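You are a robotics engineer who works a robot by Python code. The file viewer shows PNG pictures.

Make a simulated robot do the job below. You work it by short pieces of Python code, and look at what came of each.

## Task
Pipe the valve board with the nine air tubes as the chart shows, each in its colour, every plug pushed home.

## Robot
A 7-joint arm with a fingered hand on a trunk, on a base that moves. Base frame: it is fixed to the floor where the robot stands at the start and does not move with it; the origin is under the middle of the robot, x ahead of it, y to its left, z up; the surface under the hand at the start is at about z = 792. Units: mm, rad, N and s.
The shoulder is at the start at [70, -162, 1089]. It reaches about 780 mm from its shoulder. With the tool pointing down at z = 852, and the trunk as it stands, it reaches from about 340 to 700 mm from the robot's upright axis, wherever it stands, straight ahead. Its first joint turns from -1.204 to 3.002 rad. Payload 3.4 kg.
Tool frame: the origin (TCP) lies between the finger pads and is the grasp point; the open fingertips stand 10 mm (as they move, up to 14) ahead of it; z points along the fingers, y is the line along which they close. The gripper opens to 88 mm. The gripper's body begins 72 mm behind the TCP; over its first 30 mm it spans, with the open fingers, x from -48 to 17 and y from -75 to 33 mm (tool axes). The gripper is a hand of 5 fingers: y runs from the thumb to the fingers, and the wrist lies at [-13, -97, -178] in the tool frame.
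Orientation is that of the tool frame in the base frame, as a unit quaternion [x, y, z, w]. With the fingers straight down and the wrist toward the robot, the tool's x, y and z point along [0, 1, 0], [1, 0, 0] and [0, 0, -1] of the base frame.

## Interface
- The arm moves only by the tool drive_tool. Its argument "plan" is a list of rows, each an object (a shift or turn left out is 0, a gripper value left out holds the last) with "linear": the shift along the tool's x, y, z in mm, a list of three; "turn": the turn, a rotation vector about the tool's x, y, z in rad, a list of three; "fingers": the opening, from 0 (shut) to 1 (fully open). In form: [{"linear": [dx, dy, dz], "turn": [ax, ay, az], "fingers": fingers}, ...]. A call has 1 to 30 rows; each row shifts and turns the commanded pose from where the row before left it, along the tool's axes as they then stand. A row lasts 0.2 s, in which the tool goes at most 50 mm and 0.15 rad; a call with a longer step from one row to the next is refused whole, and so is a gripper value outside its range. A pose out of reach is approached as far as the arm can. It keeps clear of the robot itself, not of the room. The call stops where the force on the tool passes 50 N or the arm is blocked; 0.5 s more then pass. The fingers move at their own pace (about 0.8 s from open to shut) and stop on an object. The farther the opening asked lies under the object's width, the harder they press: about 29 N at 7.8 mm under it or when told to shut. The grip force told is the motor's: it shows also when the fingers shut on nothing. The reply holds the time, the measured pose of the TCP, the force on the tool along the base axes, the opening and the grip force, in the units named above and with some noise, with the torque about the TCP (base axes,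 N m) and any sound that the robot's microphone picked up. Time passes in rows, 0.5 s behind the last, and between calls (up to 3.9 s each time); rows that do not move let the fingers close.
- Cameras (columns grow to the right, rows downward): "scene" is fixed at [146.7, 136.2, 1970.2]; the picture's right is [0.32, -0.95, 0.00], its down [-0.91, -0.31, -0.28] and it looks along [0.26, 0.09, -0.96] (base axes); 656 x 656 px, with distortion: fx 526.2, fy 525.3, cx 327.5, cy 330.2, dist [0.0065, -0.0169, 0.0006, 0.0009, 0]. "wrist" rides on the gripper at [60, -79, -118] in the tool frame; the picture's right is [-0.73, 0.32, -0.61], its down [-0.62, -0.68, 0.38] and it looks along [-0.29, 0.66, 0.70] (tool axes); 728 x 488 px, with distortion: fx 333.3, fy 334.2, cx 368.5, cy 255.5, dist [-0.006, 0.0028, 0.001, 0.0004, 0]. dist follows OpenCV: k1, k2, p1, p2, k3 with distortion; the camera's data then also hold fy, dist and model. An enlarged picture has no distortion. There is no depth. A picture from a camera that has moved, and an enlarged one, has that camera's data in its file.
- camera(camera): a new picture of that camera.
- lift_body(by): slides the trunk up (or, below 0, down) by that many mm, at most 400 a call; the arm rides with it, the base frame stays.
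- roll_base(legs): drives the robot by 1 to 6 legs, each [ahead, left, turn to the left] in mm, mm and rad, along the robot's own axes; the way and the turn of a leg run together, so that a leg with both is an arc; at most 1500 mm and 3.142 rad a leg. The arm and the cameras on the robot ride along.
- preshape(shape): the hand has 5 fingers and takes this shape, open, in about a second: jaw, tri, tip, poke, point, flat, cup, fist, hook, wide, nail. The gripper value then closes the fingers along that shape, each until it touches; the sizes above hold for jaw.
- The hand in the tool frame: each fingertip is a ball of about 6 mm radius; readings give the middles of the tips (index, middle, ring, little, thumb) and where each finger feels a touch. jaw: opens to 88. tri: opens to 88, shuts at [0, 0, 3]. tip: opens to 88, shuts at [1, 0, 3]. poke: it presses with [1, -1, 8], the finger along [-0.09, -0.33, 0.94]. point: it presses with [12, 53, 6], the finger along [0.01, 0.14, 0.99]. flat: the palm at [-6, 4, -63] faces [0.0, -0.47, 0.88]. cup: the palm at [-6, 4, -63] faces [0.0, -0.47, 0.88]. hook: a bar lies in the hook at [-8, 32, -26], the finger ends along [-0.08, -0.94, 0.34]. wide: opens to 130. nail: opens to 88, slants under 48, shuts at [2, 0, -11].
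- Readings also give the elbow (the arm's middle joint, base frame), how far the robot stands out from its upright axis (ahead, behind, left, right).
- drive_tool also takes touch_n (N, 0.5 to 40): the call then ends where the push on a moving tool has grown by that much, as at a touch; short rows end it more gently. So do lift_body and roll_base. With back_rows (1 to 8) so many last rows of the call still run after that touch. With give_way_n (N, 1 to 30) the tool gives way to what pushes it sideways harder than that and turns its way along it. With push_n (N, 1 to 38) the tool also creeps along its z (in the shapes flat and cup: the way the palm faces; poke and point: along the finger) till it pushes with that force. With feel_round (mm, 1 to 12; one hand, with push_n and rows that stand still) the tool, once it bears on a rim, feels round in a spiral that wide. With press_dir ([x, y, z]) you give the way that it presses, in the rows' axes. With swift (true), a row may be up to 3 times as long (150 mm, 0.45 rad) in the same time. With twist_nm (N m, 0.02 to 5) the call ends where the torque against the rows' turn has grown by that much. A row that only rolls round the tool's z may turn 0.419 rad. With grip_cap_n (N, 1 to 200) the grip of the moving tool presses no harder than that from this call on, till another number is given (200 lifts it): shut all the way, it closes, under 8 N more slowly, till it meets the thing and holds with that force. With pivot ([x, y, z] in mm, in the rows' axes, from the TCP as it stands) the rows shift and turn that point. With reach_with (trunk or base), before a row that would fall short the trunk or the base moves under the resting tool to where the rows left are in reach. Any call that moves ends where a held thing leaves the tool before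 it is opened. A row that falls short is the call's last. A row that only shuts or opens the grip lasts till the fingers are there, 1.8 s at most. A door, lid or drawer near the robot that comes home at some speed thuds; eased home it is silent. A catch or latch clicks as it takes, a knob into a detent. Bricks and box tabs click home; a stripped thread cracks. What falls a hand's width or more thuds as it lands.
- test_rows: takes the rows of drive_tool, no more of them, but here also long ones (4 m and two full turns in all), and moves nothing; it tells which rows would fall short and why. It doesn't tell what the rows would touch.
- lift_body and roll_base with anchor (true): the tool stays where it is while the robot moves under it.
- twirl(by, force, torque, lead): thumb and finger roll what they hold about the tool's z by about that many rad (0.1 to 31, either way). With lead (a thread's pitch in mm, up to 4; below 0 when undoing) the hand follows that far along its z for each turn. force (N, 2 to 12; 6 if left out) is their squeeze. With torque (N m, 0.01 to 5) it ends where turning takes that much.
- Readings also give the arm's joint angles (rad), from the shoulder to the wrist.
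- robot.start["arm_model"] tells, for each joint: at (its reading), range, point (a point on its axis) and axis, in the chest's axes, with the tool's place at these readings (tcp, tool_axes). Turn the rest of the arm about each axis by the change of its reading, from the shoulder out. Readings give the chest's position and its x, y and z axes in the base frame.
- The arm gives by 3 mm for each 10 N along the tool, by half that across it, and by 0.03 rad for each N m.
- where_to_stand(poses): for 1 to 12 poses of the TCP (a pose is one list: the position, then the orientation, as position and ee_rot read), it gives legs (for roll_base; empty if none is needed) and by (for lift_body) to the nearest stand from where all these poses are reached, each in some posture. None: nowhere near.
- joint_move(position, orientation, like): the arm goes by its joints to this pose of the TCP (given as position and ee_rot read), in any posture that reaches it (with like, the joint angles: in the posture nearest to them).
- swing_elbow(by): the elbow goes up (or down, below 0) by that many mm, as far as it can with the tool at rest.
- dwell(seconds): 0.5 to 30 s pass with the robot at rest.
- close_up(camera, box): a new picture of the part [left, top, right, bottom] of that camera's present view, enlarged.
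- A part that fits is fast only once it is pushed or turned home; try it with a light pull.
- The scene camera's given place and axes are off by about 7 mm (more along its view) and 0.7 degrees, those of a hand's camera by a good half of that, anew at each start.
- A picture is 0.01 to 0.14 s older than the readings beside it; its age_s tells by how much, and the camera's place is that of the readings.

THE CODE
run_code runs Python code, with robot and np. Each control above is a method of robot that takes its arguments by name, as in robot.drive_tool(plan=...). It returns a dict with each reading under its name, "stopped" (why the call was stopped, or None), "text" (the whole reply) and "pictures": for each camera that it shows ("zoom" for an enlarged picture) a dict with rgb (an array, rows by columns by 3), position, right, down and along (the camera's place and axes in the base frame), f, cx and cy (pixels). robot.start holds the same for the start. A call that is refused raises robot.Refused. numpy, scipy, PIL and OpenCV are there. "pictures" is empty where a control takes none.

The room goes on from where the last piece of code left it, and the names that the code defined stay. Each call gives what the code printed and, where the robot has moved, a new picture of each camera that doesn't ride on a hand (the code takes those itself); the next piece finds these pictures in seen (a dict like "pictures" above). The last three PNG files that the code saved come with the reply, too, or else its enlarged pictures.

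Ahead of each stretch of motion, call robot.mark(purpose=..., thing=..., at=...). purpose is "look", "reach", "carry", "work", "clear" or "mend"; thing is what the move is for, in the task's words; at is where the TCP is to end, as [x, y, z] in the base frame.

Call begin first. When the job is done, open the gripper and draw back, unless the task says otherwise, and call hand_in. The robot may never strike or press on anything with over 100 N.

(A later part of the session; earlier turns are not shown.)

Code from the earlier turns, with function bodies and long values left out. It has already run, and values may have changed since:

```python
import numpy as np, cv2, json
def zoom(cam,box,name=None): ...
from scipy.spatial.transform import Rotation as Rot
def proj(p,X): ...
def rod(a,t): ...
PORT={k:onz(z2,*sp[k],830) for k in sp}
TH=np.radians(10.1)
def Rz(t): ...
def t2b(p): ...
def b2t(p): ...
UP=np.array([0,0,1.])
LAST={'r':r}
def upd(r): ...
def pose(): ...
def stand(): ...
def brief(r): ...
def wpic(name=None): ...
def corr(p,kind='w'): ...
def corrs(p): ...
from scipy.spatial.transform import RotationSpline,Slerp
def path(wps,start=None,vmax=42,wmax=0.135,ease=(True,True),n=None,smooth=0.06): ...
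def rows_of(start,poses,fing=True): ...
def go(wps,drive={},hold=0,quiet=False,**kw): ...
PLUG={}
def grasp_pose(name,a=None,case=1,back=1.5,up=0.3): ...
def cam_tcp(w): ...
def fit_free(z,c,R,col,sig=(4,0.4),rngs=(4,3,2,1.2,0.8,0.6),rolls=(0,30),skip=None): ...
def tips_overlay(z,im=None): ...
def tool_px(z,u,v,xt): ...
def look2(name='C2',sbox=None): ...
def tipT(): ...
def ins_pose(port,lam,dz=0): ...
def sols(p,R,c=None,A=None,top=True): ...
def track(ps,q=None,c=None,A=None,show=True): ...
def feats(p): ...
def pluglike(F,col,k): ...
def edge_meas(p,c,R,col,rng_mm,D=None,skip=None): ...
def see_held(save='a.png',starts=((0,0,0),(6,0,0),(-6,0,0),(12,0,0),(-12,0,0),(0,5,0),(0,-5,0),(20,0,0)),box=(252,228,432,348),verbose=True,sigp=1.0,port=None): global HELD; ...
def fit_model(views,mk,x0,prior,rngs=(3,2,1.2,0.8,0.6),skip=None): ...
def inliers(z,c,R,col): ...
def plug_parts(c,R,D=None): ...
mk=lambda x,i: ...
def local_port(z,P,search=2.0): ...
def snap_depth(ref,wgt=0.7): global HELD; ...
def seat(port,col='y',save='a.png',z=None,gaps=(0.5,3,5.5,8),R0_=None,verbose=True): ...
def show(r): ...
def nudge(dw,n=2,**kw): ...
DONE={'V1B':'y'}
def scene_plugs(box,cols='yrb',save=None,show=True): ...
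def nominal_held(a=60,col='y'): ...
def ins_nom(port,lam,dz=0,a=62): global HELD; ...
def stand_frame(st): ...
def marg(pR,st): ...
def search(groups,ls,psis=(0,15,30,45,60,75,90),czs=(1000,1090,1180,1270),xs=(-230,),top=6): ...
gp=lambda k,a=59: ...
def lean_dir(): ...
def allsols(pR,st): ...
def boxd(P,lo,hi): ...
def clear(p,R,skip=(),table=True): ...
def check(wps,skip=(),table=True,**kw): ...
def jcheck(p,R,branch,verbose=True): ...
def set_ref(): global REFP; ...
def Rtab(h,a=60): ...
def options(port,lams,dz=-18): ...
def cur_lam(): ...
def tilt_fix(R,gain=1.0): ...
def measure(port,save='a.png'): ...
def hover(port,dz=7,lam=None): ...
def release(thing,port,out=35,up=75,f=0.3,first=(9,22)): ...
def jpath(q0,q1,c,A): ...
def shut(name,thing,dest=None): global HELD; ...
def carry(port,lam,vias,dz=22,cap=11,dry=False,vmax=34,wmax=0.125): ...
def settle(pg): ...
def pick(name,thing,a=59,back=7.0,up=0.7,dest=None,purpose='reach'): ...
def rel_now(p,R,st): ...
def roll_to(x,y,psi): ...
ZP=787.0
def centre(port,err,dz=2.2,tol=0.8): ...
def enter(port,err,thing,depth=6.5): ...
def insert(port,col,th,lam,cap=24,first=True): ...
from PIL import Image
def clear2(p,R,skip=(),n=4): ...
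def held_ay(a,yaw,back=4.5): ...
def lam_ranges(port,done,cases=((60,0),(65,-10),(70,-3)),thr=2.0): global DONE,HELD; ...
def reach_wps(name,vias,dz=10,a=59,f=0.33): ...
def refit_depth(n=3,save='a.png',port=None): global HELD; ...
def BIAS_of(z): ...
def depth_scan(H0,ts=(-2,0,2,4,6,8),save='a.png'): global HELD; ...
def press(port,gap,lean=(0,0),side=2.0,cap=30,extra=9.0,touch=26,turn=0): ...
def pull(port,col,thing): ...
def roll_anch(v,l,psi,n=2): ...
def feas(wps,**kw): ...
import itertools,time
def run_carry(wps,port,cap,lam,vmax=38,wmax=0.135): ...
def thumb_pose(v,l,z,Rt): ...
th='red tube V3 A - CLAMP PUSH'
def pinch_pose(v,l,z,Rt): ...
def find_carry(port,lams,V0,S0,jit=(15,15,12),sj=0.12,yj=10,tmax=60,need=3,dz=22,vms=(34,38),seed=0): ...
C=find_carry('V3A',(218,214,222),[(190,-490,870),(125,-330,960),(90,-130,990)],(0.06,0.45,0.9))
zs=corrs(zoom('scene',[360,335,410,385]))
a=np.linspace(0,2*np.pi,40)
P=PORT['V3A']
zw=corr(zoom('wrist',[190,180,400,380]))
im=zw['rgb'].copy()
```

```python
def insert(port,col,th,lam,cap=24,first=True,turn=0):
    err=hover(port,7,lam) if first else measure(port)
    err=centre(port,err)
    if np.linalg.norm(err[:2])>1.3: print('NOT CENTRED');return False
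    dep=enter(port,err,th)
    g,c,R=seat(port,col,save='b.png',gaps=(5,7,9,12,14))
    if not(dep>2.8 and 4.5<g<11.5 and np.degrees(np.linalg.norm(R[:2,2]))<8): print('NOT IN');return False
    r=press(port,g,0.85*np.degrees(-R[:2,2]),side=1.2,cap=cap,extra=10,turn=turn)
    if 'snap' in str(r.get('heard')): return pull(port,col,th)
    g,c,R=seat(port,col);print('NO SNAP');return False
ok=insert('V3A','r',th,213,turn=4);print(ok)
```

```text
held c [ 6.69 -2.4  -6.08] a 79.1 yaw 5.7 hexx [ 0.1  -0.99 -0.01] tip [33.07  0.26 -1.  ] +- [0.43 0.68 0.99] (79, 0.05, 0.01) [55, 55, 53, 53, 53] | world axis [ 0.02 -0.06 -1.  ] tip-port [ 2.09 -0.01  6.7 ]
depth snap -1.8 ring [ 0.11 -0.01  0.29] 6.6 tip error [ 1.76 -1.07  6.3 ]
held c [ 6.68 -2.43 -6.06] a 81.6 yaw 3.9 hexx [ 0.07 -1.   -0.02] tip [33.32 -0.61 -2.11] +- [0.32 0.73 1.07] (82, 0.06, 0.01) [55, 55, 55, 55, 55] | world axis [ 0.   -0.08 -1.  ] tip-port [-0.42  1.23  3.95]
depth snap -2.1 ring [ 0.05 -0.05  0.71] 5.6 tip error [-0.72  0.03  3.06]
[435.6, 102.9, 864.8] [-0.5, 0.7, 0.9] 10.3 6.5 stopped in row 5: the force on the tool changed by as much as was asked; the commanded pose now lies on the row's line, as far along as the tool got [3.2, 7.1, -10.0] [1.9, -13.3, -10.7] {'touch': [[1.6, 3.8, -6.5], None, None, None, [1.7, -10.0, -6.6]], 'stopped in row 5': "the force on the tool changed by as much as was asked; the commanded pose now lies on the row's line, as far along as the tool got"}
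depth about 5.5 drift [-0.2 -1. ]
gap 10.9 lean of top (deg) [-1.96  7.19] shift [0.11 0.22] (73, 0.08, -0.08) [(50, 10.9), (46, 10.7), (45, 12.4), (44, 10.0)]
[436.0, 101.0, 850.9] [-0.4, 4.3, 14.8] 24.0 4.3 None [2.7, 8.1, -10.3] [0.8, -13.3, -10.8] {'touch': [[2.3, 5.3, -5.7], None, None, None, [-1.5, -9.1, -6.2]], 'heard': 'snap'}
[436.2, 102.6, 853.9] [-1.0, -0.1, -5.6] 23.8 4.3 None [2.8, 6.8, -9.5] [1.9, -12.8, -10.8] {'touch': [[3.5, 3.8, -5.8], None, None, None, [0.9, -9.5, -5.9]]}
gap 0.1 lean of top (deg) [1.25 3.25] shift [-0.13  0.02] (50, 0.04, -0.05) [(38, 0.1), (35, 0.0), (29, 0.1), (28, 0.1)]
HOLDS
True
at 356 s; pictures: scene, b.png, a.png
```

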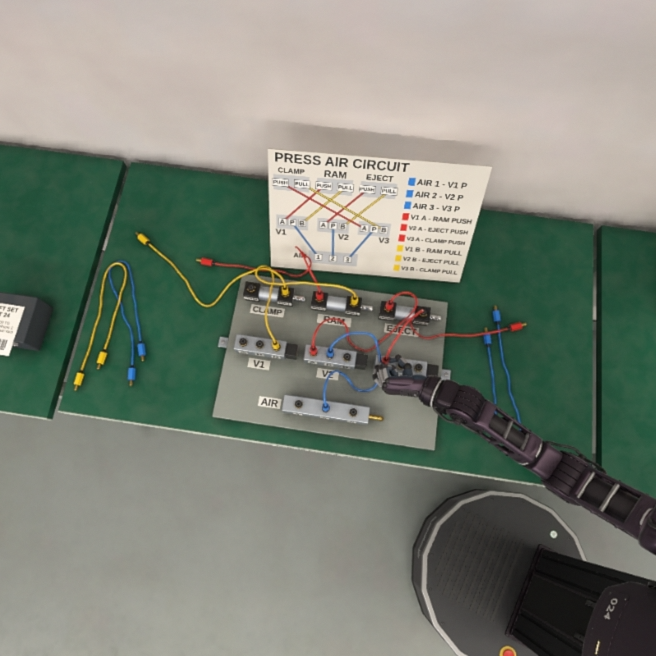

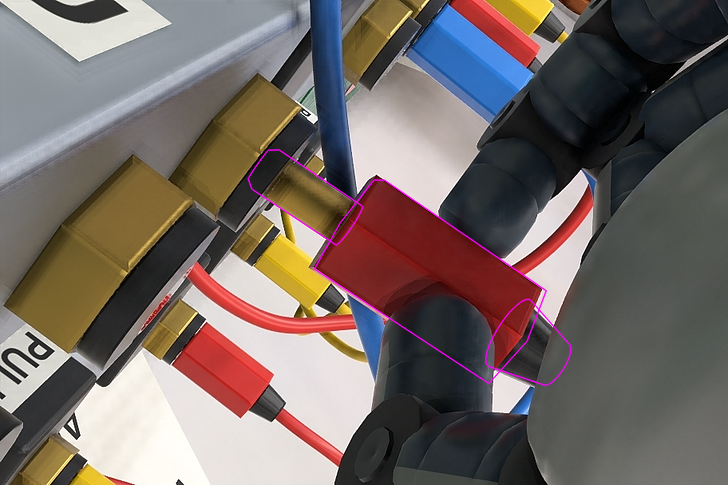

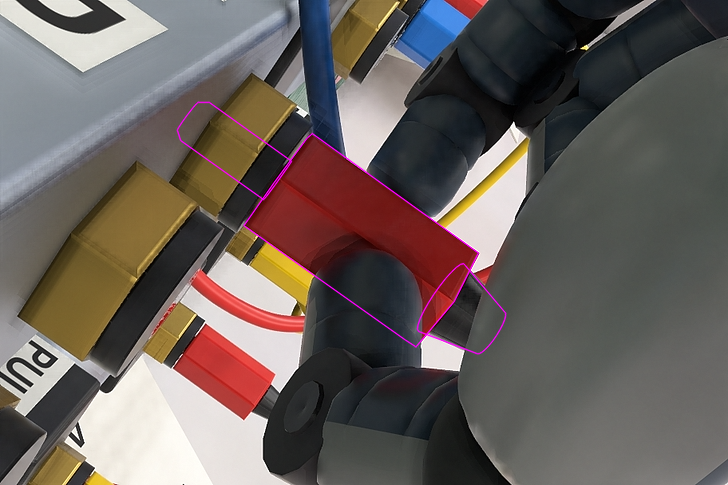

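```python
def release(thing,port,out=35,up=75,f=0.3,first=(9,22),yaws=(0,12,22,-12),tilt=0):
    p,R=pose();h=lean_dir();end=p+h*out+UP*up
    rows=[{'linear':(R.T@np.array([0,0,-1.0])).tolist(),'fingers':0.2},{'linear':(R.T@np.array([0,0,-0.5])).tolist(),'fingers':f}]
    for y in yaws:
        st,ps=path([(p+h*first[0]+UP*first[1],Rz(np.radians(y*0.25))@R,f),(end,Rz(np.radians(y))@R@rod(np.array([0,1.,0]),np.radians(tilt)),f)],start=(p-UP*1.5,R),vmax=26)
        ps=[(q,Rq,f) for q,Rq,_ in ps]
        cl=min(clear(q,Rq,(port,)) for q,Rq,_ in ps);t=robot.test_rows(plan=rows+rows_of(st,ps))['text'];print('yaw',y,'clear',cl,t[:22])
        if cl[0]>=2 and t.startswith('every'):break
    else: print('NOT RELEASED');return
    robot.mark(purpose='clear',thing=thing,at=end.tolist());LAST['f']=f
    r=upd(robot.drive_tool(plan=rows+rows_of(st,ps)));brief(r);return r
r=release(th,'V3A',first=(12,20),yaws=(12,22,0))
S=scene_plugs([400,260,560,420],save='b.png')
Image.fromarray(wpic()['rgb']).save('a.png')
```

```text
yaw 12 clear (20.0, 'V3P', 'tIP') every row is in reach

time: 358.5 | position: [411.4, 78.7, 929.9] | force: [0.3, 0.0, 0.9] | torque: [0.01, -0.01, 0.0] | opening: 26.8 | grip_force: 0.1 | joint angles: [0.279, 0.391, 0.037, 1.866, -2.559, 0.871, 1.506] | stopped: None
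    joints allow a turn about the tool's z of : [2.269, -2.443]
0 r table [ 360.83 -424.38] hdg 295 (110, 0.12, 0.4) 106
1 b table [ 380.03 -378.99] hdg 11 (103, 0.18, 0.45) 83
2 b table [ 320.58 -360.99] hdg 11 (93, 0.15, 0.57) 58
at 359 s; pictures: scene, b.png, a.png
```

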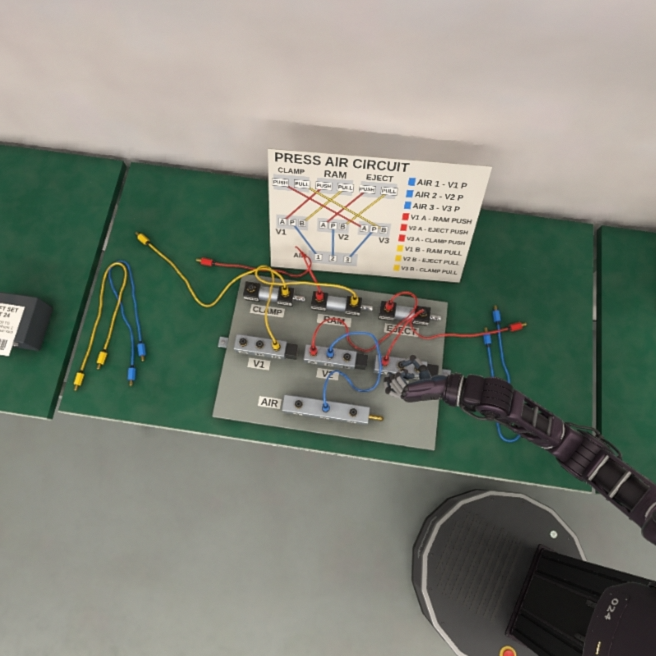

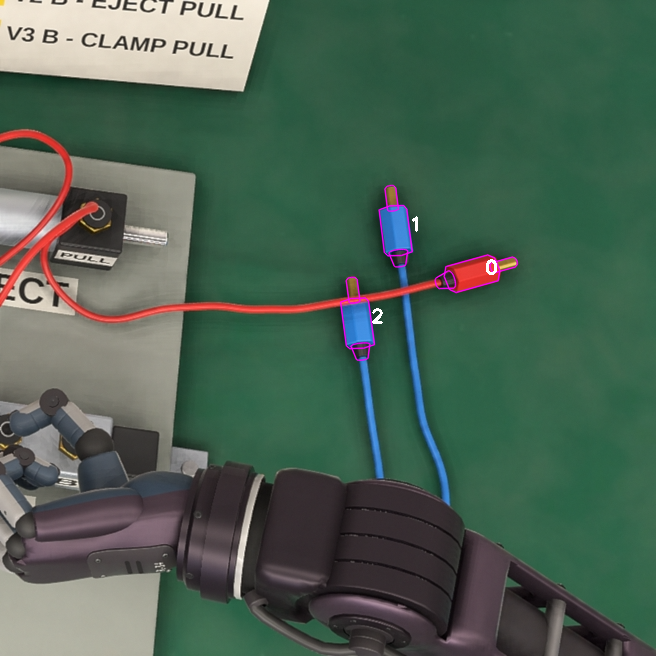

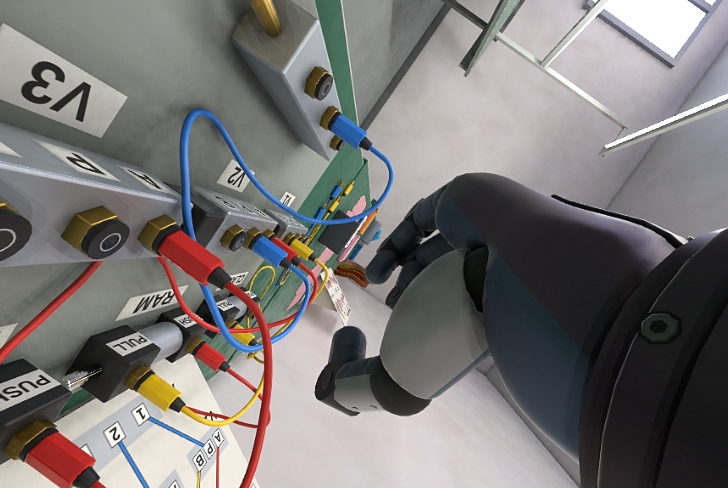

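```python
for k,i in (('r1b',0),('b1b',1),('b1a',2)): PLUG[k]=S[i]
zs=corrs(zoom('scene',[215,235,335,355]));Image.fromarray(zs['rgb']).save('a.png')
zw=corr(zoom('wrist',[190,250,340,400]));im=zw['rgb'].copy();a=np.linspace(0,2*np.pi,40)
for k in ('CLAMP_PUSH','CLAMP_PULL'):cv2.polylines(im,[(proj(zw,PORT[k]+8*np.c_[np.cos(a),np.sin(a),0*a])*8).astype(np.int32)],True,(0,255,255),1,cv2.LINE_AA,3)
Image.fromarray(im).save('b.png');print(b2t(zw['position']),b2t(zs['position']),im.shape)
```

```text
[ 158.37 -289.85  920.53] [ -64.39  -32.71 1976.4 ] (485, 728, 3)
at 359 s; pictures: a.png, b.png
```

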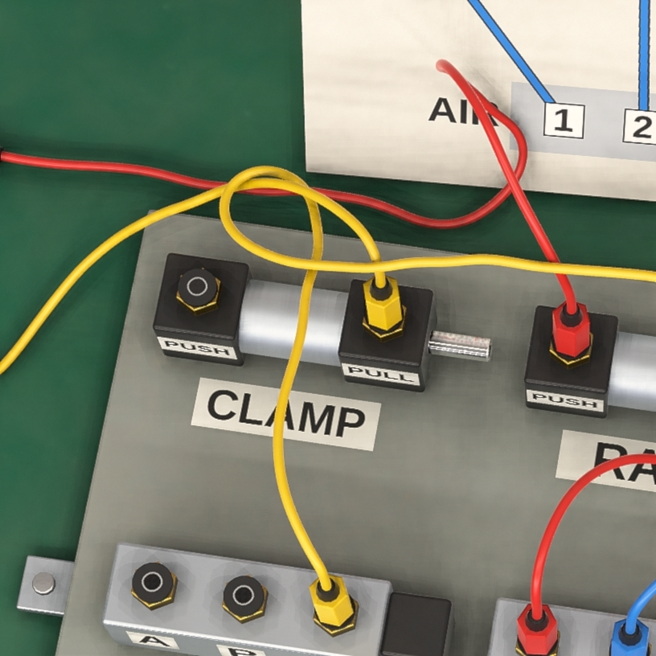

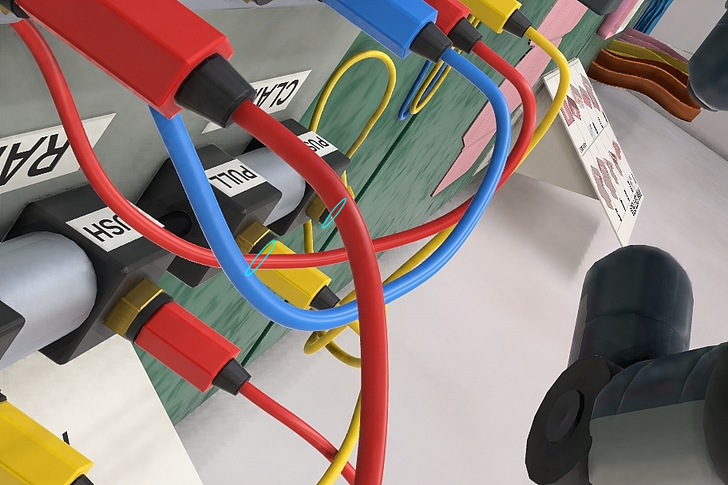

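```python
print('A');res=search([[gp('b1a')],[ins_nom('V3P',l,-14,70) for l in (215,240,270,290)],[gp('r1b')]],ls=range(-500,101,50),psis=(30,45,60,75,90),czs=(1020,1090,1150,1220),top=8)
print('B');res=search([[ins_nom('CLAMP_PUSH',l,-14,70) for l in (110,120,130)],[gp('b1b')],[ins_nom('AIR3',l,-14,70) for l in (148,172,190,210)]],ls=range(0,401,50),psis=(-15,0,15,30,45),czs=(1020,1090,1150,1220),top=8)
print('all at once');res=search([[gp('b1a')],[ins_nom('V3P',l,-14,70) for l in (215,240,270,290)],[gp('b1b')],[ins_nom('AIR3',l,-14,70) for l in (210,240,270)]],ls=(-625,-550,-500),psis=(72,80,90,100),czs=(1090,1150,1220),xs=(-245,),top=4)
```

```text
A
(0.42, (-230, -50, 45, 1090), [(0, {'flip': 0.51, 'norm': 0.07}), (0, {'flip': 0.44, 'norm': 0.44}), (0, {'flip': 0.37, 'norm': 0.42})])
(0.41, (-230, -100, 45, 1090), [(0, {'flip': 0.42, 'norm': 0.11}), (1, {'flip': 0.29, 'norm': 0.45}), (0, {'flip': 0.35, 'norm': 0.41})])
(0.37, (-230, -150, 60, 1090), [(0, {'flip': 0.37, 'norm': 0.09}), (1, {'flip': 0.31, 'norm': 0.42}), (0, {'flip': 0.39, 'norm': 0.42})])
(0.36, (-230, -150, 45, 1090), [(0, {'flip': 0.36, 'norm': 0.2}), (1, {'flip': 0.42, 'norm': 0.5}), (0, {'flip': 0.35, 'norm': 0.4})])
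(0.36, (-230, -100, 45, 1150), [(0, {'flip': 0.5, 'norm': 0.03}), (0, {'flip': 0.47, 'norm': 0.47}), (0, {'flip': 0.34, 'norm': 0.36})])
(0.35, (-230, -200, 60, 1150), [(0, {'flip': 0.47, 'norm': 0.14}), (1, {'flip': 0.43, 'norm': 0.43}), (0, {'flip': 0.35, 'norm': 0.35})])
(0.35, (-230, -150, 45, 1150), [(0, {'flip': 0.42, 'norm': 0.14}), (1, {'flip': 0.4, 'norm': 0.53}), (0, {'flip': 0.34, 'norm': 0.35})])
(0.35, (-230, -50, 30, 1020), [(0, {'flip': 0.4, 'norm': 0.3}), (1, {'flip': 0.23, 'norm': 0.35}), (0, {'flip': 0.28, 'norm': 0.35})])
B
(0.27, (-230, 100, 15, 1220), [(2, {'flip': 0.27, 'norm': 0.08}), (0, {'flip': 0.3, 'norm': 0.3}), (3, {'flip': 0.44, 'norm': 0.59})])
(0.22, (-230, 0, 30, 1220), [(2, {'flip': 0.22, 'norm': 0.1}), (0, {'flip': 0.65, 'norm': 0.11}), (3, {'flip': 0.41, 'norm': 0.41})])
(0.22, (-230, 0, 45, 1220), [(1, {'flip': 0.22, 'norm': 0.03}), (0, {'flip': 0.71}), (3, {'flip': 0.27, 'norm': 0.27})])
(0.21, (-230, 50, 30, 1220), [(2, {'flip': 0.21, 'norm': 0.03}), (0, {'flip': 0.61, 'norm': 0.08}), (3, {'flip': 0.42, 'norm': 0.42})])
(0.21, (-230, 100, 30, 1220), [(2, {'flip': 0.21, 'norm': 0.02}), (0, {'flip': 0.36, 'norm': 0.18}), (3, {'flip': 0.27, 'norm': 0.27})])
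(0.2, (-230, 50, 15, 1220), [(2, {'flip': 0.2, 'norm': 0.13}), (0, {'flip': 0.54, 'norm': 0.24}), (3, {'flip': 0.48, 'norm': 0.48})])
(0.19, (-230, 50, 45, 1220), [(2, {'flip': 0.25}), (0, {'flip': 0.56, 'norm': 0.04}), (3, {'flip': 0.08, 'norm': 0.19})])
(0.16, (-230, 0, 30, 1150), [(2, {'flip': 0.17, 'norm': 0.03}), (0, {'flip': 0.64, 'norm': 0.16}), (3, {'flip': 0.16, 'norm': 0.16})])
all at once
(0.62, (-245, -625, 100, 1090), [(0, {'flip': 0.62, 'norm': 0.62}), (1, {'flip': 0.73, 'norm': 0.73}), (0, {'flip': 0.66, 'norm': 0.66}), (2, {'flip': 0.53, 'norm': 0.91})])
(0.61, (-245, -625, 100, 1220), [(0, {'flip': 0.61, 'norm': 0.61}), (0, {'flip': 0.82, 'norm': 0.65}), (0, {'flip': 0.61, 'norm': 0.61}), (1, {'flip': 0.97, 'norm': 0.97})])
(0.6, (-245, -625, 100, 1150), [(0, {'flip': 0.6, 'norm': 0.6}), (1, {'flip': 0.67, 'norm': 0.73}), (0, {'flip': 0.61, 'norm': 0.61}), (2, {'flip': 0.47, 'norm': 0.85})])
(0.59, (-245, -550, 100, 1090), [(0, {'flip': 0.61, 'norm': 0.61}), (1, {'flip': 0.59, 'norm': 0.59}), (0, {'flip': 0.64, 'norm': 0.64}), (2, {'flip': 0.67, 'norm': 0.72})])
at 359 s; pictures: none, as the robot has not moved
```

```python
f=lambda pR,st:[(s[0],s[1],s[2].round(1).tolist()) for s in allsols(pR,st)]
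for st in [(-226,0,35),(-226,30,30),(-226,0,45)]:
    print('==',st)
    for cz in (1050,1120,1190):print(' r1b',cz,f(gp('r1b'),(*st,cz)))
    for cz in (1220,1300):
        for lam in (120,132):print(' CP',cz,lam,f(ins_nom('CLAMP_PUSH',lam,-14,70),(*st,cz)))
    print(' b1a',f(gp('b1a'),(*st,1250)));print(' V3P',f(ins_nom('V3P',215,-14,70),(*st,1250)))
print(lam_ranges('CLAMP_PUSH',list(DONE),cases=((60,0),(66,-9),(72,0),(80,4))))
```

```text
== (-226, 0, 35)
 r1b 1050 []
 r1b 1120 [('norm', 0.05, [1.3, 1.2, -2.4, 0.7, -1.4, 1.4, -0.0])]
 r1b 1190 []
 CP 1220 120 [('norm', 0.11, [0.6, -0.2, -0.3, 0.8, 1.8, 1.3, -2.9]), ('flip-', 0.15, [0.6, -0.2, -0.2, 0.8, -1.4, -1.3, 0.2])]
 CP 1220 132 [('norm', 0.05, [0.5, 0.0, -0.7, 1.1, 2.2, 1.3, -3.0]), ('flip-', 0.25, [0.4, -0.1, -0.4, 1.1, -1.2, -1.2, 0.1])]
 CP 1300 120 []
 CP 1300 132 [('norm', 0.13, [0.7, -0.0, -1.1, 0.6, 2.5, 1.3, -2.5]), ('flip-', 0.13, [0.7, -0.0, -1.1, 0.6, -0.7, -1.3, 0.7]), ('flip+', 0.1, [1.0, -0.1, -2.4, 0.6, 0.5, -1.3, 1.1])]
 b1a [('flip-', 0.57, [-0.3, 0.4, 0.8, 1.4, -0.1, -0.8, 1.6]), ('flip+', 0.41, [-0.6, 0.9, 0.1, 1.4, 0.0, -0.9, 2.6])]
 V3P [('norm', 0.38, [-0.7, 1.4, -0.5, 1.5, 0.6, 1.0, -1.1]), ('flip-', 0.37, [-0.7, 1.4, -0.5, 1.5, -2.5, -1.0, 2.0]), ('flip+', 0.19, [-0.8, 0.8, 0.3, 1.5, 2.6, -1.0, 2.8])]
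== (-226, 30, 30)
 r1b 1050 []
 r1b 1120 []
 r1b 1190 []
 CP 1220 120 [('norm', 0.08, [0.5, -0.2, -0.4, 0.9, 1.9, 1.3, -2.9]), ('flip-', 0.16, [0.5, -0.2, -0.3, 0.9, -1.4, -1.3, 0.2])]
 CP 1220 132 [('norm', 0.05, [0.5, 0.1, -0.8, 1.2, 2.3, 1.4, -2.9]), ('flip-', 0.27, [0.4, -0.1, -0.4, 1.2, -1.2, -1.1, 0.1])]
 CP 1300 120 []
 CP 1300 132 [('norm', 0.24, [0.6, -0.1, -0.7, 0.7, 2.0, 1.2, -2.6]), ('flip-', 0.24, [0.6, -0.1, -0.7, 0.7, -1.1, -1.2, 0.5]), ('flip+', 0.08, [1.1, -0.1, -2.5, 0.7, 0.5, -1.3, 1.1])]
 b1a [('flip-', 0.62, [-0.2, 0.4, 0.8, 1.3, -0.1, -0.8, 1.5]), ('flip+', 0.59, [-0.5, 0.9, 0.1, 1.3, 0.0, -0.8, 2.4])]
 V3P [('norm', 0.41, [-0.7, 1.3, -0.3, 1.4, 0.3, 1.0, -0.9]), ('flip-', 0.31, [-0.2, 1.4, -1.1, 1.4, -2.5, -1.1, 2.0]), ('flip+', 0.16, [-0.7, 0.8, 0.3, 1.4, 2.6, -1.1, 2.8])]
== (-226, 0, 45)
 r1b 1050 [('norm', 0.18, [-0.9, 1.9, -0.4, 0.9, -1.1, 1.2, -0.1]), ('flip+', 0.04, [-1.1, 2.0, -0.5, 0.9, 2.3, -1.1, 3.0])]
 r1b 1120 [('norm', 0.12, [1.2, 1.4, -2.4, 0.7, -1.4, 1.3, -0.1])]
 r1b 1190 []
 CP 1220 120 [('norm', 0.02, [0.5, -0.1, -0.2, 1.1, 1.9, 1.4, -3.0]), ('flip-', 0.21, [0.5, -0.2, 0.0, 1.1, -1.5, -1.2, 0.1])]
 CP 1220 132 [('norm', 0.01, [0.4, 0.2, -0.5, 1.3, 2.2, 1.4, -3.0]), ('flip-', 0.16, [0.4, 0.1, -0.3, 1.3, -1.1, -1.3, 0.1])]
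 CP 1300 120 [('norm', 0.03, [1.0, 0.0, -2.5, 0.5, -2.3, 1.4, -2.0]), ('flip-', 0.03, [0.7, 0.0, -0.7, 0.5, -0.9, -1.4, 0.7]), ('flip+', 0.03, [1.0, 0.0, -2.5, 0.5, 0.8, -1.4, 1.1])]
 CP 1300 132 [('norm', 0.27, [0.4, 0.0, -0.3, 0.9, 1.9, 1.1, -2.7]), ('flip-', 0.34, [0.4, -0.0, -0.2, 0.9, -1.4, -1.1, 0.4])]
 b1a [('flip-', 0.57, [-0.6, 0.4, 0.8, 1.4, -0.0, -0.8, 1.9]), ('flip+', 0.6, [0.4, 1.4, -1.9, 1.4, 0.1, -0.8, -2.4])]
 V3P [('norm', 0.25, [-0.9, 0.5, 0.7, 1.4, -0.7, 1.2, -0.2]), ('flip-', 0.13, [-0.9, 1.4, -0.7, 1.4, -2.2, -1.3, 1.8]), ('flip+', 0.18, [-0.9, 0.6, 0.6, 1.4, 2.6, -1.1, 2.8])]
[[[60, 147], [156, 162], [195, 228], [261, 279]], [[60, 138], [204, 225]], [[60, 132], [198, 198], [204, 222]], [[60, 129], [216, 219]]]
at 359 s; pictures: none, as the robot has not moved
```

```python
res=search([[gp('r1b')]],ls=range(-400,-49,50),psis=(60,75,90),czs=(1030,1090,1150),top=6)
res=search([[ins_nom('CLAMP_PUSH',l,-14,70)] for l in (112,128)],ls=range(150,601,50),psis=(15,30,45,60,75),czs=(1090,1150,1220),top=6)
s0=stand();s1=np.array([-230,-220,80,1150.])
for P,hh,a in (((230,-450,900),235,80),((250,-440,890),250,85),((220,-440,900),260,80)):
    print(P,hh)
    for f_ in (0,0.33,0.66,1):
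        print('   ',f((t2b(P),Rtab(hh,a)),s0+(s1-s0)*f_)[:1])
    p,R=pose();Rt=Rtab(hh,a);sl=Slerp([0,1],Rot.from_matrix([R,Rt]));check([(t2b((180,-290,945)),sl(0.4).as_matrix()),(t2b(P),Rt)])
```

```text
(0.51, (-230, -150, 75, 1030), [(0, {'flip': 0.4, 'norm': 0.51})])
(0.51, (-230, -100, 60, 1030), [(0, {'flip': 0.39, 'norm': 0.51})])
(0.5, (-230, -200, 75, 1030), [(0, {'flip': 0.36, 'norm': 0.5})])
(0.5, (-230, -150, 60, 1030), [(0, {'flip': 0.36, 'norm': 0.5})])
(0.5, (-230, -100, 75, 1030), [(0, {'flip': 0.38, 'norm': 0.5})])
(0.5, (-230, -50, 60, 1030), [(0, {'flip': 0.38, 'norm': 0.5})])
(0.84, (-230, 600, 15, 1220), [(0, {'flip': 0.84, 'norm': 0.3}), (0, {'flip': 0.99, 'norm': 0.48})])
(0.81, (-230, 600, 30, 1220), [(0, {'flip': 0.84, 'norm': 0.32}), (0, {'flip': 0.81, 'norm': 0.6})])
(0.78, (-230, 550, 30, 1220), [(0, {'flip': 0.78, 'norm': 0.33}), (0, {'flip': 0.8, 'norm': 0.48})])
(0.75, (-230, 550, 15, 1220), [(0, {'flip': 0.75, 'norm': 0.31}), (0, {'flip': 0.93, 'norm': 0.39})])
(0.71, (-230, 600, 45, 1220), [(0, {'flip': 0.72, 'norm': 0.36}), (0, {'flip': 0.71, 'norm': 0.71})])
(0.7, (-230, 500, 30, 1220), [(0, {'flip': 0.7, 'norm': 0.35}), (0, {'flip': 0.79, 'norm': 0.41})])
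(230, -450, 900) 235
    [('norm', 0.41, [-0.6, 2.1, -0.4, 1.6, 0.0, 1.0, 1.0])]
    [('norm', 0.39, [-0.1, 2.1, -1.2, 1.8, 0.0, 1.0, 0.7])]
    [('norm', 0.27, [0.3, 2.2, -1.8, 1.6, -0.0, 1.1, 0.3])]
    [('norm', 0.04, [0.7, 2.1, -2.5, 1.3, 0.0, 1.4, -0.0])]
14 rows | every row is in reach | clear (64.2, 'V3A', 'itip') row 0 | track {'q': [-0.79, 1.46, 0.61, 1.62, -0.98, 1.4, 1.78], 'margin': 0.01, 'end': 0.01, 'step': 0.19, 'cost': 2.88, 'elbow': 895.19}
(250, -440, 890) 250
    [('norm', 0.3, [-0.7, 2.2, -0.3, 1.5, 0.0, 1.1, 0.8])]
    [('norm', 0.33, [-0.2, 2.1, -1.0, 1.7, -0.0, 1.1, 0.5])]
    [('norm', 0.26, [0.1, 2.1, -1.7, 1.6, -0.0, 1.1, 0.1])]
    [('norm', 0.08, [0.6, 2.0, -2.5, 1.2, -0.0, 1.3, -0.2])]
13 rows | every row is in reach | clear (64.6, 'V3A', 'itip') row 0 | track {'q': [-0.61, 1.75, 0.1, 1.48, -0.68, 1.28, 1.28], 'margin': 0.13, 'end': 0.13, 'step': 0.2, 'cost': 2.93, 'elbow': 895.24}
(220, -440, 900) 260
    [('norm', 0.26, [-0.8, 2.3, -0.3, 1.6, -0.0, 1.2, 0.8])]
    [('norm', 0.35, [-0.3, 2.2, -0.9, 1.8, -0.2, 1.1, 0.5])]
    [('norm', 0.38, [-0.2, 2.2, -1.5, 1.8, -0.0, 1.0, 0.0])]
    [('norm', 0.29, [0.2, 2.0, -2.2, 1.5, 0.0, 1.1, -0.4])]
14 rows | would fall short: row 12 (row 12: joint 6 at its end (1 is at the shoulder); short by 14.0 mm and 0.087 rad; another posture of the arm reaches the last pose; with reach_with the robot looks for a place from which the rows are in reach) | clear (64.2, 'V3A', 'itip') row 0 | track {'q': [-0.7, 1.9, 0.1, 1.56, -0.61, 1.3, 1.22], 'margin': 0.11, 'end': 0.11, 'step': 0.25, 'cost': 2.94, 'elbow': 904.44}
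at 359 s; pictures: scene
```

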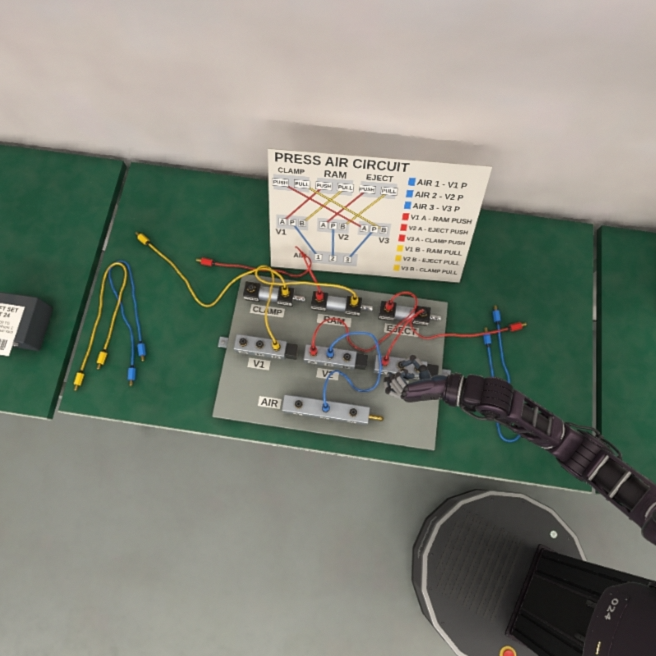

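```python
for st in ((-230,-250,85,1150),(-230,-250,85,1080),(-230,-200,75,1150),(-230,-280,90,1150)):print(st,f(gp('r1b'),st),f((t2b((245,-440,890)),Rtab(253,85)),st)[:1])
p,R=pose();Rt=Rtab(253,85);sl=Slerp([0,1],Rot.from_matrix([R,Rt]))
wps=[(t2b((180,-290,945)),sl(0.4).as_matrix(),0.33),(t2b((245,-440,890)),Rt,0.33)]
robot.mark(purpose='reach',thing=th,at=grasp_pose('r1b',a=59,back=7,up=0.7)[0].tolist())
if check(wps):
    r=go(wps)
    r=roll_anch(-231,-260,86)
    check(reach_wps('r1b',[]))
```

```text
(-230, -250, 85, 1150) [] [('norm', 0.12, [0.7, 2.2, -2.5, 1.3, -0.2, 1.3, -0.1])]
(-230, -250, 85, 1080) [('norm', 0.44, [-0.5, 1.8, -1.4, 1.2, -0.4, 1.0, -0.1]), ('flip+', 0.12, [0.9, 1.9, -2.2, 1.2, 2.0, -1.3, -2.9])] [('norm', 0.02, [0.4, 2.2, -2.4, 1.4, 0.0, 1.4, -0.3])]
(-230, -200, 75, 1150) [('norm', 0.29, [0.6, 1.6, -2.1, 1.0, -1.0, 1.1, 0.2]), ('flip+', 0.04, [0.6, 1.6, -2.1, 1.0, 2.2, -1.1, -3.0])] [('norm', 0.12, [0.4, 2.0, -2.3, 1.3, -0.0, 1.3, -0.3])]
(-230, -280, 90, 1150) [('norm', 0.31, [-0.8, 1.5, -1.0, 1.0, -0.5, 1.0, 0.0])] [('norm', 0.1, [0.9, 2.3, -2.4, 1.3, -0.3, 1.3, 0.0])]
13 rows | every row is in reach | clear (64.6, 'V3A', 'itip') row 0 | track {'q': [-0.64, 1.77, 0.12, 1.49, -0.68, 1.29, 1.25], 'margin': 0.12, 'end': 0.12, 'step': 0.2, 'cost': 2.87, 'elbow': 895.26}
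time: 361.7 | position: [517.8, -212.3, 891.0] | force: [-0.1, 0.2, -0.3] | torque: [-0.02, 0.02, 0.01] | opening: 29.0 | grip_force: 0.0 | joint angles: [-0.613, 1.719, 0.157, 1.52, -0.75, 1.314, 1.307] | stopped: None
    joints allow a turn about the tool's z of : [0.0, -6.283]
   off [-0.92 -3.16  1.  ] [-0.12 -0.06 -0.24]
time: 362.7 | position: [518.0, -212.2, 891.2] | force: [0.0, 0.4, 0.5] | torque: [0.02, 0.02, -0.02] | opening: 29.0 | grip_force: 0.2 | joint angles: [-0.48, 1.644, 0.098, 1.536, -0.836, 1.37, 1.353] | stopped: None
    cut short : leg 1
[-245.46 -617.6    71.78 1153.1 ] [ 243.76 -442.88  891.2 ]
10 rows | would fall short: row 4, 5, 6, 7, 8, 9, 10 (row 4: joint 1, 6 at its end (1 is at the shoulder); short by 5.0 mm and 0.035 rad; no clear posture reaches the last pose from here; it does with the base 71.0 mm ahead and -71.0 to the left; it does with the tool turned by [0.262, -0.367, 0.262] rad about the base axes; with reach_with the robot looks for a place from which the rows are in reach) | clear (10.6, 'table', 'ttip') row 9 | track None
at 363 s; pictures: scene
```

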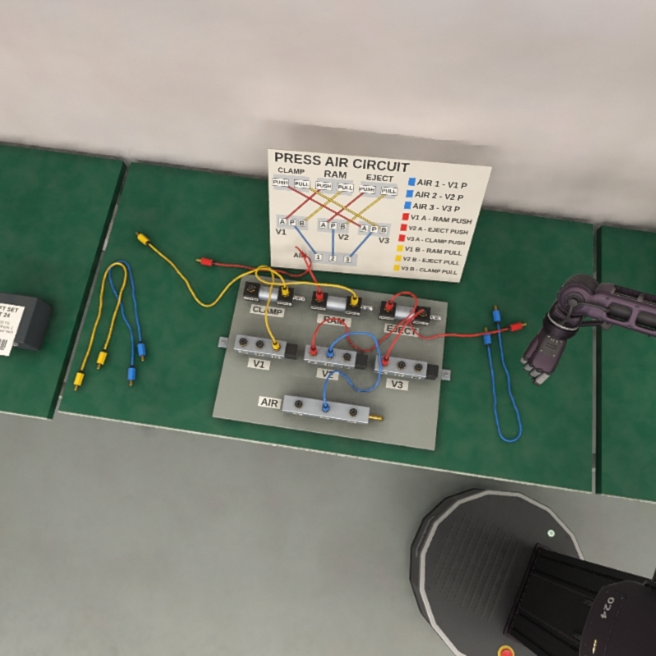

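```python
print(b2t(LAST['r']['elbow']),allsols(pose(),stand())[:1])
r=upd(robot.swing_elbow(by=120));brief(r);print(b2t(r['elbow']))
r=roll_anch(-231,-275,88)
print(f(gp('r1b'),stand()))
check(reach_wps('r1b',[]))
```

```text
[ 234.19 -661.39 1163.1 ] [('norm', 0.31, array([-0.71,  2.19, -0.37,  1.53, -0.01,  1.1 ,  0.73]), array([ 215., -558., 1266.]))]
time: 364.1 | position: [516.5, -211.6, 889.9] | force: [-0.3, 0.3, 0.2] | torque: [-0.02, -0.02, 0.0] | opening: 29.0 | grip_force: 0.1 | joint angles: [-0.717, 2.217, -0.398, 1.536, 0.028, 1.093, 0.695] | stopped: None
[ 208.87 -549.21 1273.2 ]
time: 371.8 | position: [517.8, -217.7, 890.6] | force: [-0.7, -0.8, 0.0] | torque: [-0.01, -0.01, 0.02] | opening: 29.0 | grip_force: 0.1 | joint angles: [0.161, 1.822, -2.571, 1.353, 0.55, 1.375, -0.623] | stopped: None
[-231.04 -277.15   87.91 1152.6 ] [ 242.59 -448.26  890.6 ]
[('norm', 0.36, [-0.0, 1.6, -1.8, 1.0, -0.5, 1.0, 0.1])]
10 rows | every row is in reach | clear (10.6, 'table', 'ttip') row 9 | track {'q': [0.25, 1.59, -2.06, 1.02, -0.57, 1.05, 0.07], 'margin': 0.04, 'end': 0.36, 'step': 0.2, 'cost': 1.37, 'elbow': 1131.33}
at 372 s; pictures: scene
```

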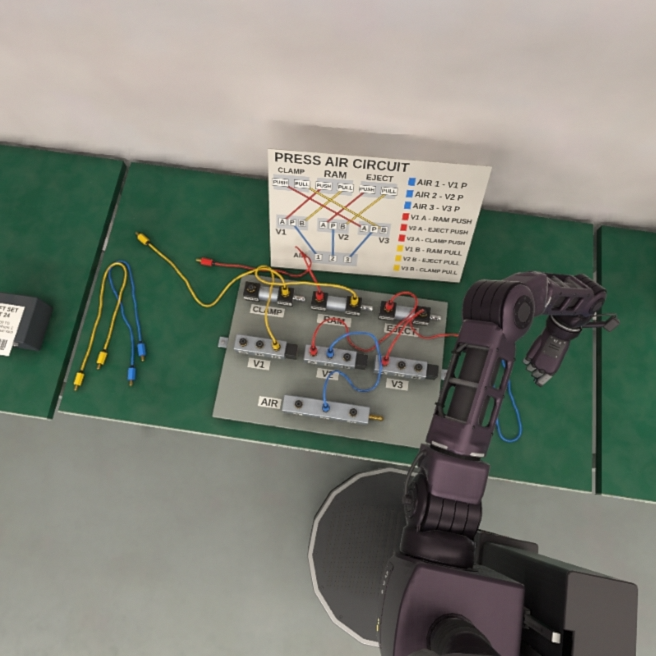

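```python
print(check(reach_wps('r1b',[]),table=False))
r=go(reach_wps('r1b',[]),quiet=True,hold=1);show(r);print(r['joint angles'])
Image.fromarray(wpic()['rgb']).save('b.png')
if not r['stopped']:
    ok=pick('r1b',th,dest=ins_nom('CLAMP_PUSH',120,22)[0],up=0.4)
```

```text
10 rows | every row is in reach | clear (38.0, 'chart', 'wrist') row 9 | track {'q': [0.25, 1.59, -2.06, 1.02, -0.57, 1.05, 0.07], 'margin': 0.04, 'end': 0.36, 'step': 0.2, 'cost': 1.37, 'elbow': 1131.33}
True
[630.2, -168.0, 788.6] [-0.2, -1.2, 0.4] 0.0 29.0 None [0.8, 19.7, -10.1] [0.1, -21.0, -12.3] {}
[-0.175, 1.592, -1.655, 1.011, -0.539, 1.051, 0.045]
r1b wrist [ 631.22 -174.67  787.  ] -53.5 d [ 1.2  -1.23] 1.6 (110, 0.07, 0.09)
[627.2, -173.2, 777.2] [0.8, -0.1, 1.0] 0.1 29.0 stopped in row 6: the force on the tool changed by as much as was asked; the commanded pose now lies on the row's line, as far along as the tool got [0.8, 19.7, -10.1] [0.1, -21.0, -12.3] {'stopped in row 6': "the force on the tool changed by as much as was asked; the commanded pose now lies on the row's line, as far along as the tool got"}
off [-2.26 -0.4   0.31]
[628.2, -172.5, 777.0] [-0.2, -1.6, 1.6] 0.0 29.0 None [0.8, 19.7, -10.1] [0.1, -21.0, -12.3] {'touch': [[-3.3, 16.9, -4.6], None, None, None, None]}
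[628.5, -172.8, 776.6] [-0.4, -0.3, 1.7] 5.1 8.9 None [2.6, 6.5, -9.4] [2.6, -16.5, -11.2] {'mean force': [-0.52, -0.29, 1.7], 'touch': [[4.6, 3.4, -11.0], None, None, None, [2.4, -11.8, -9.6]]}
[628.7, -172.7, 790.3] [0.1, -1.1, 0.4] 9.1 4.2 None [4.0, 6.5, -9.6] [1.4, -15.4, -10.9] {'touch': [[4.4, 2.7, -9.8], None, None, None, [2.3, -10.9, -10.0]]}
held c [ 9.45 -5.11 -8.68] a 60.3 yaw -7.3 hexx [ 0.26 -0.72 -0.65] tip [32.72 -8.53  4.59] +- [0.02 0.03 0.06] (84, 0.02, -0.12) [70, 70, 70, 70, 70] | world axis [ 0.69 -0.72  0.02]
pinch on axis [  2.8   -4.14 -12.47] behind centre 7.7
deeper than the tips by 1.0
at 381 s; pictures: scene, b.png, a.png
```

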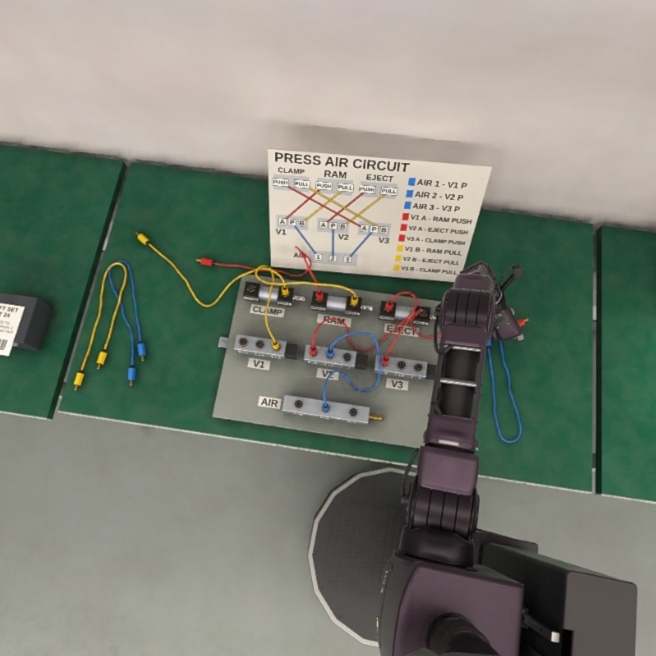

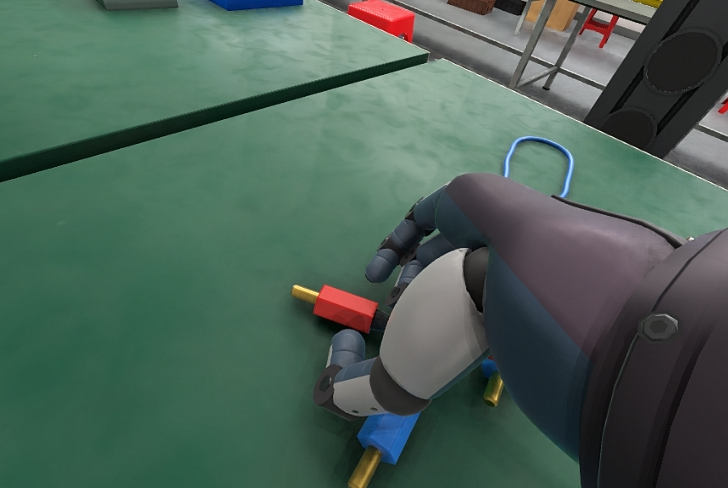

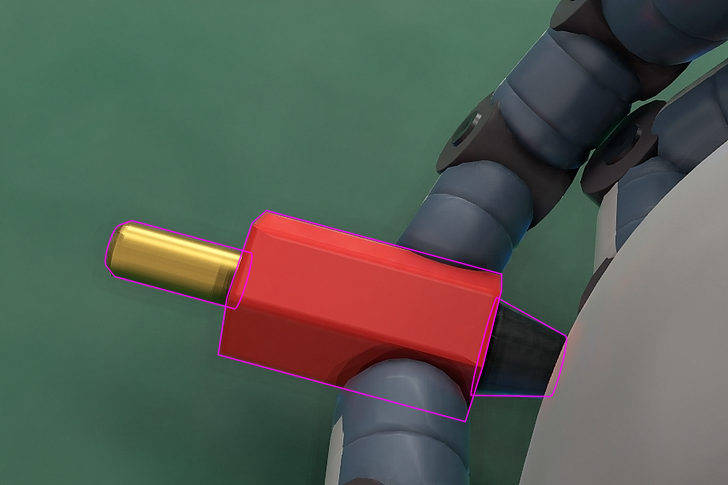

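```python
p,R=pose()
for st in ((-245,550,30,1220),(-245,550,45,1220),(-245,600,45,1220),(-230,450,30,1220),(-245,550,30,1150),(-245,600,45,1150)):
    for lam in (112,126):
        print(st,lam,f(ins_pose('CLAMP_PUSH',lam,-14),st))
print()
st=(-245,600,45,1220)
for k in ('bL2','bL1','rL2','B1','A2'): print(k,f(gp(k),st))
for k in ('V1P','V1A','AIR1'): print(k,f(ins_nom(k,140,-14,70),st))
```

```text
(-245, 550, 30, 1220) 112 [('norm', 0.21, [-0.4, 0.7, 0.3, 1.6, 2.7, 0.8, -2.8]), ('flip-', 0.78, [-0.2, 0.4, 0.6, 1.6, -0.4, -0.6, -0.3])]
(-245, 550, 30, 1220) 126 [('norm', 0.32, [-0.6, 1.1, 0.0, 1.6, 2.5, 0.8, -2.2]), ('flip-', 0.82, [-0.3, 0.5, 0.6, 1.6, -0.1, -0.4, -0.4]), ('flip+', 0.85, [-0.3, 0.4, 0.7, 1.6, 0.0, -0.4, -0.6])]
(-245, 550, 45, 1220) 112 [('norm', 0.21, [-0.8, 0.7, 0.6, 1.6, 2.7, 0.8, -2.6]), ('flip-', 0.59, [-0.6, 0.5, 0.8, 1.6, -0.4, -0.7, 0.1])]
(-245, 550, 45, 1220) 126 [('norm', 0.29, [-0.9, 0.7, 0.7, 1.6, 2.5, 0.5, -2.5]), ('flip-', 0.42, [-0.7, 0.5, 0.8, 1.6, -0.4, -0.4, 0.2])]
(-245, 600, 45, 1220) 112 [('norm', 0.24, [-0.9, 0.8, 0.6, 1.5, 2.6, 0.7, -2.4]), ('flip-', 0.44, [-0.7, 0.6, 0.8, 1.5, -0.5, -0.6, 0.4])]
(-245, 600, 45, 1220) 126 [('norm', 0.31, [-0.8, 0.6, 0.8, 1.4, 2.5, 0.3, -2.6]), ('flip-', 0.31, [-0.8, 0.6, 0.8, 1.4, -0.6, -0.3, 0.6])]
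(-230, 450, 30, 1220) 112 [('norm', 0.24, [-0.3, 0.7, 0.0, 1.8, 2.6, 1.2, -2.8]), ('flip-', 0.52, [-0.2, 0.3, 0.3, 1.8, -0.6, -0.9, -0.0])]
(-230, 450, 30, 1220) 126 [('norm', 0.27, [-0.4, 0.8, 0.0, 1.8, 2.6, 0.9, -2.7]), ('flip-', 0.7, [-0.3, 0.4, 0.4, 1.8, -0.5, -0.7, -0.1])]
(-245, 550, 30, 1150) 112 [('norm', 0.0, [-0.5, 0.8, 0.4, 1.8, 2.9, 1.0, -2.9]), ('flip-', 0.47, [-0.4, 0.7, 0.5, 1.8, -0.3, -0.9, 0.0]), ('flip+', 0.11, [-1.0, 2.1, -0.3, 1.8, 0.0, -1.2, 1.8])]
(-245, 550, 30, 1150) 126 [('norm', 0.15, [1.1, 1.7, -2.0, 1.8, 2.7, 1.0, -1.9]), ('flip-', 0.67, [-0.5, 0.7, 0.6, 1.8, -0.0, -0.6, -0.3])]
(-245, 600, 45, 1150) 112 [('norm', 0.05, [1.6, 2.1, -2.4, 1.7, 2.8, 0.9, -2.0]), ('flip-', 0.4, [1.0, 1.9, -2.2, 1.7, -0.3, -1.0, 1.6])]
(-245, 600, 45, 1150) 126 [('norm', 0.37, [0.8, 1.9, -2.1, 1.6, 2.5, 1.0, -1.3]), ('flip-', 0.44, [0.8, 1.9, -2.1, 1.6, -0.6, -1.0, 1.9]), ('flip+', 0.0, [2.2, 2.6, -2.1, 1.6, 0.1, -0.4, -0.1])]

bL2 [('norm', 0.27, [1.0, 1.3, -2.2, 1.2, -0.3, 1.1, 1.1]), ('flip+', 0.2, [0.4, 1.4, -1.4, 1.2, 2.6, -1.2, -1.9])]
bL1 [('norm', 0.53, [0.6, 1.5, -1.9, 1.5, -0.3, 0.9, 1.2]), ('flip+', 0.39, [-0.7, 1.4, -0.3, 1.5, 2.5, -1.0, -1.7])]
rL2 [('norm', 0.02, [0.5, 1.2, -2.5, 0.5, 1.6, 0.9, 1.8]), ('flip-', 0.02, [0.5, 1.2, -2.5, 0.5, -1.5, -0.9, -1.3]), ('flip+', 0.02, [-0.2, 1.1, -0.2, 0.5, 2.8, -0.7, -0.9])]
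B1 [('flip-', 0.09, [1.3, 1.2, -2.5, 1.3, -0.1, -0.6, -2.8]), ('flip+', 0.82, [-0.1, 1.1, -0.3, 1.3, 0.2, -0.6, 2.2])]
A2 [('norm', 0.72, [0.5, 1.5, -1.6, 1.5, -0.1, 0.7, 1.4]), ('flip+', 0.49, [-0.7, 1.2, -0.1, 1.5, 2.3, -0.9, -1.3])]
V1P []
V1A [('norm', 0.02, [-1.1, 0.3, 0.8, 1.6, 0.7, 0.3, -1.0]), ('flip-', 0.02, [-1.1, 0.3, 0.8, 1.6, -2.4, -0.3, 2.1])]
AIR1 []
at 381 s; pictures: none, as the robot has not moved
```

```python
S=scene_plugs([50,210,250,410],save='b.png')
G=[[ins_pose('CLAMP_PUSH',l,-14) for l in (112,126)],[gp('bL2')],[gp('bL1')],[ins_nom('V1P',l,-14,70) for l in (100,125,150)],[ins_nom('AIR1',l,-14,70) for l in (100,130,160,190)]]
res=search(G,ls=range(400,801,50),psis=(-15,0,15,30),czs=(1150,1220,1280),xs=(-245,),top=6)
print('with rL2');res=search([[gp('rL2')],[ins_nom('V1A',l,-14,70) for l in (100,125,150)]],ls=range(400,801,50),psis=(-15,0,15,30,45),czs=(1090,1150,1220),xs=(-245,),top=6)
```

```text
0 y table [442.51 499.58] hdg 56 (82, 0.16, 0.42) 86
1 y table [134.31 518.56] hdg 178 (82, 0.12, 0.28) 122
2 y table [ 77.97 556.75] hdg 181 (87, 0.17, 0.17) 137
3 r table [408.22 330.66] hdg 86 (113, 0.14, 0.55) 118
4 b table [168.13 432.8 ] hdg 203 (88, 0.18, 0.44) 90
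5 b table [108.09 440.37] hdg 192 (96, 0.06, 0.29) 109
(0.37, (-245, 400, 30, 1220), [(1, {'flip': 0.68, 'norm': 0.26}), (0, {'flip': 0.33, 'norm': 0.38}), (0, {'flip': 0.61, 'norm': 0.66}), (2, {'flip': 0.48, 'norm': 0.48}), (2, {'flip': 0.13, 'norm': 0.37})])
(0.35, (-245, 450, 30, 1220), [(1, {'flip': 0.75, 'norm': 0.25}), (0, {'flip': 0.32, 'norm': 0.35}), (0, {'flip': 0.55, 'norm': 0.63}), (2, {'flip': 0.51, 'norm': 0.51}), (2, {'flip': 0.12, 'norm': 0.37})])
(0.33, (-245, 450, 30, 1150), [(1, {'flip': 0.52, 'norm': 0.05}), (0, {'flip': 0.32, 'norm': 0.36}), (0, {'flip': 0.55, 'norm': 0.6}), (2, {'flip': 0.38, 'norm': 0.38}), (2, {'flip': 0.31, 'norm': 0.33})])
(0.32, (-245, 500, 30, 1220), [(1, {'flip': 0.82, 'norm': 0.26}), (0, {'flip': 0.29, 'norm': 0.32}), (0, {'flip': 0.51, 'norm': 0.6}), (0, {'flip': 0.55, 'norm': 0.29}), (0, {'flip': 0.39, 'norm': 0.37})])
(0.31, (-245, 400, 30, 1280), [(1, {'flip': 0.75, 'norm': 0.43}), (0, {'flip': 0.26, 'norm': 0.31}), (0, {'flip': 0.55, 'norm': 0.63}), (1, {'flip': 0.57, 'norm': 0.41}), (2, {'flip': 0.16, 'norm': 0.41})])
(0.3, (-245, 450, 30, 1280), [(1, {'flip': 0.84, 'norm': 0.45}), (0, {'flip': 0.26, 'norm': 0.3}), (0, {'flip': 0.54, 'norm': 0.62}), (1, {'flip': 0.56, 'norm': 0.43}), (0, {'flip': 0.4, 'norm': 0.35})])
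with rL2
(0.54, (-245, 600, 30, 1150), [(0, {'flip': 0.54, 'norm': 0.54}), (2, {'flip': 0.55, 'norm': 0.55})])
(0.53, (-245, 450, 15, 1220), [(0, {'flip': 0.53, 'norm': 0.53}), (2, {'flip': 0.53, 'norm': 0.53})])
(0.53, (-245, 600, 15, 1090), [(0, {'flip': 0.65, 'norm': 0.35}), (2, {'flip': 0.53, 'norm': 0.53})])
(0.52, (-245, 550, 15, 1150), [(0, {'flip': 0.62, 'norm': 0.49}), (2, {'flip': 0.52, 'norm': 0.52})])
(0.51, (-245, 500, 30, 1220), [(0, {'flip': 0.58, 'norm': 0.58}), (2, {'flip': 0.51, 'norm': 0.51})])
(0.5, (-245, 450, 30, 1220), [(0, {'flip': 0.69, 'norm': 0.69}), (2, {'flip': 0.5, 'norm': 0.5})])
at 381 s; pictures: b.png
```

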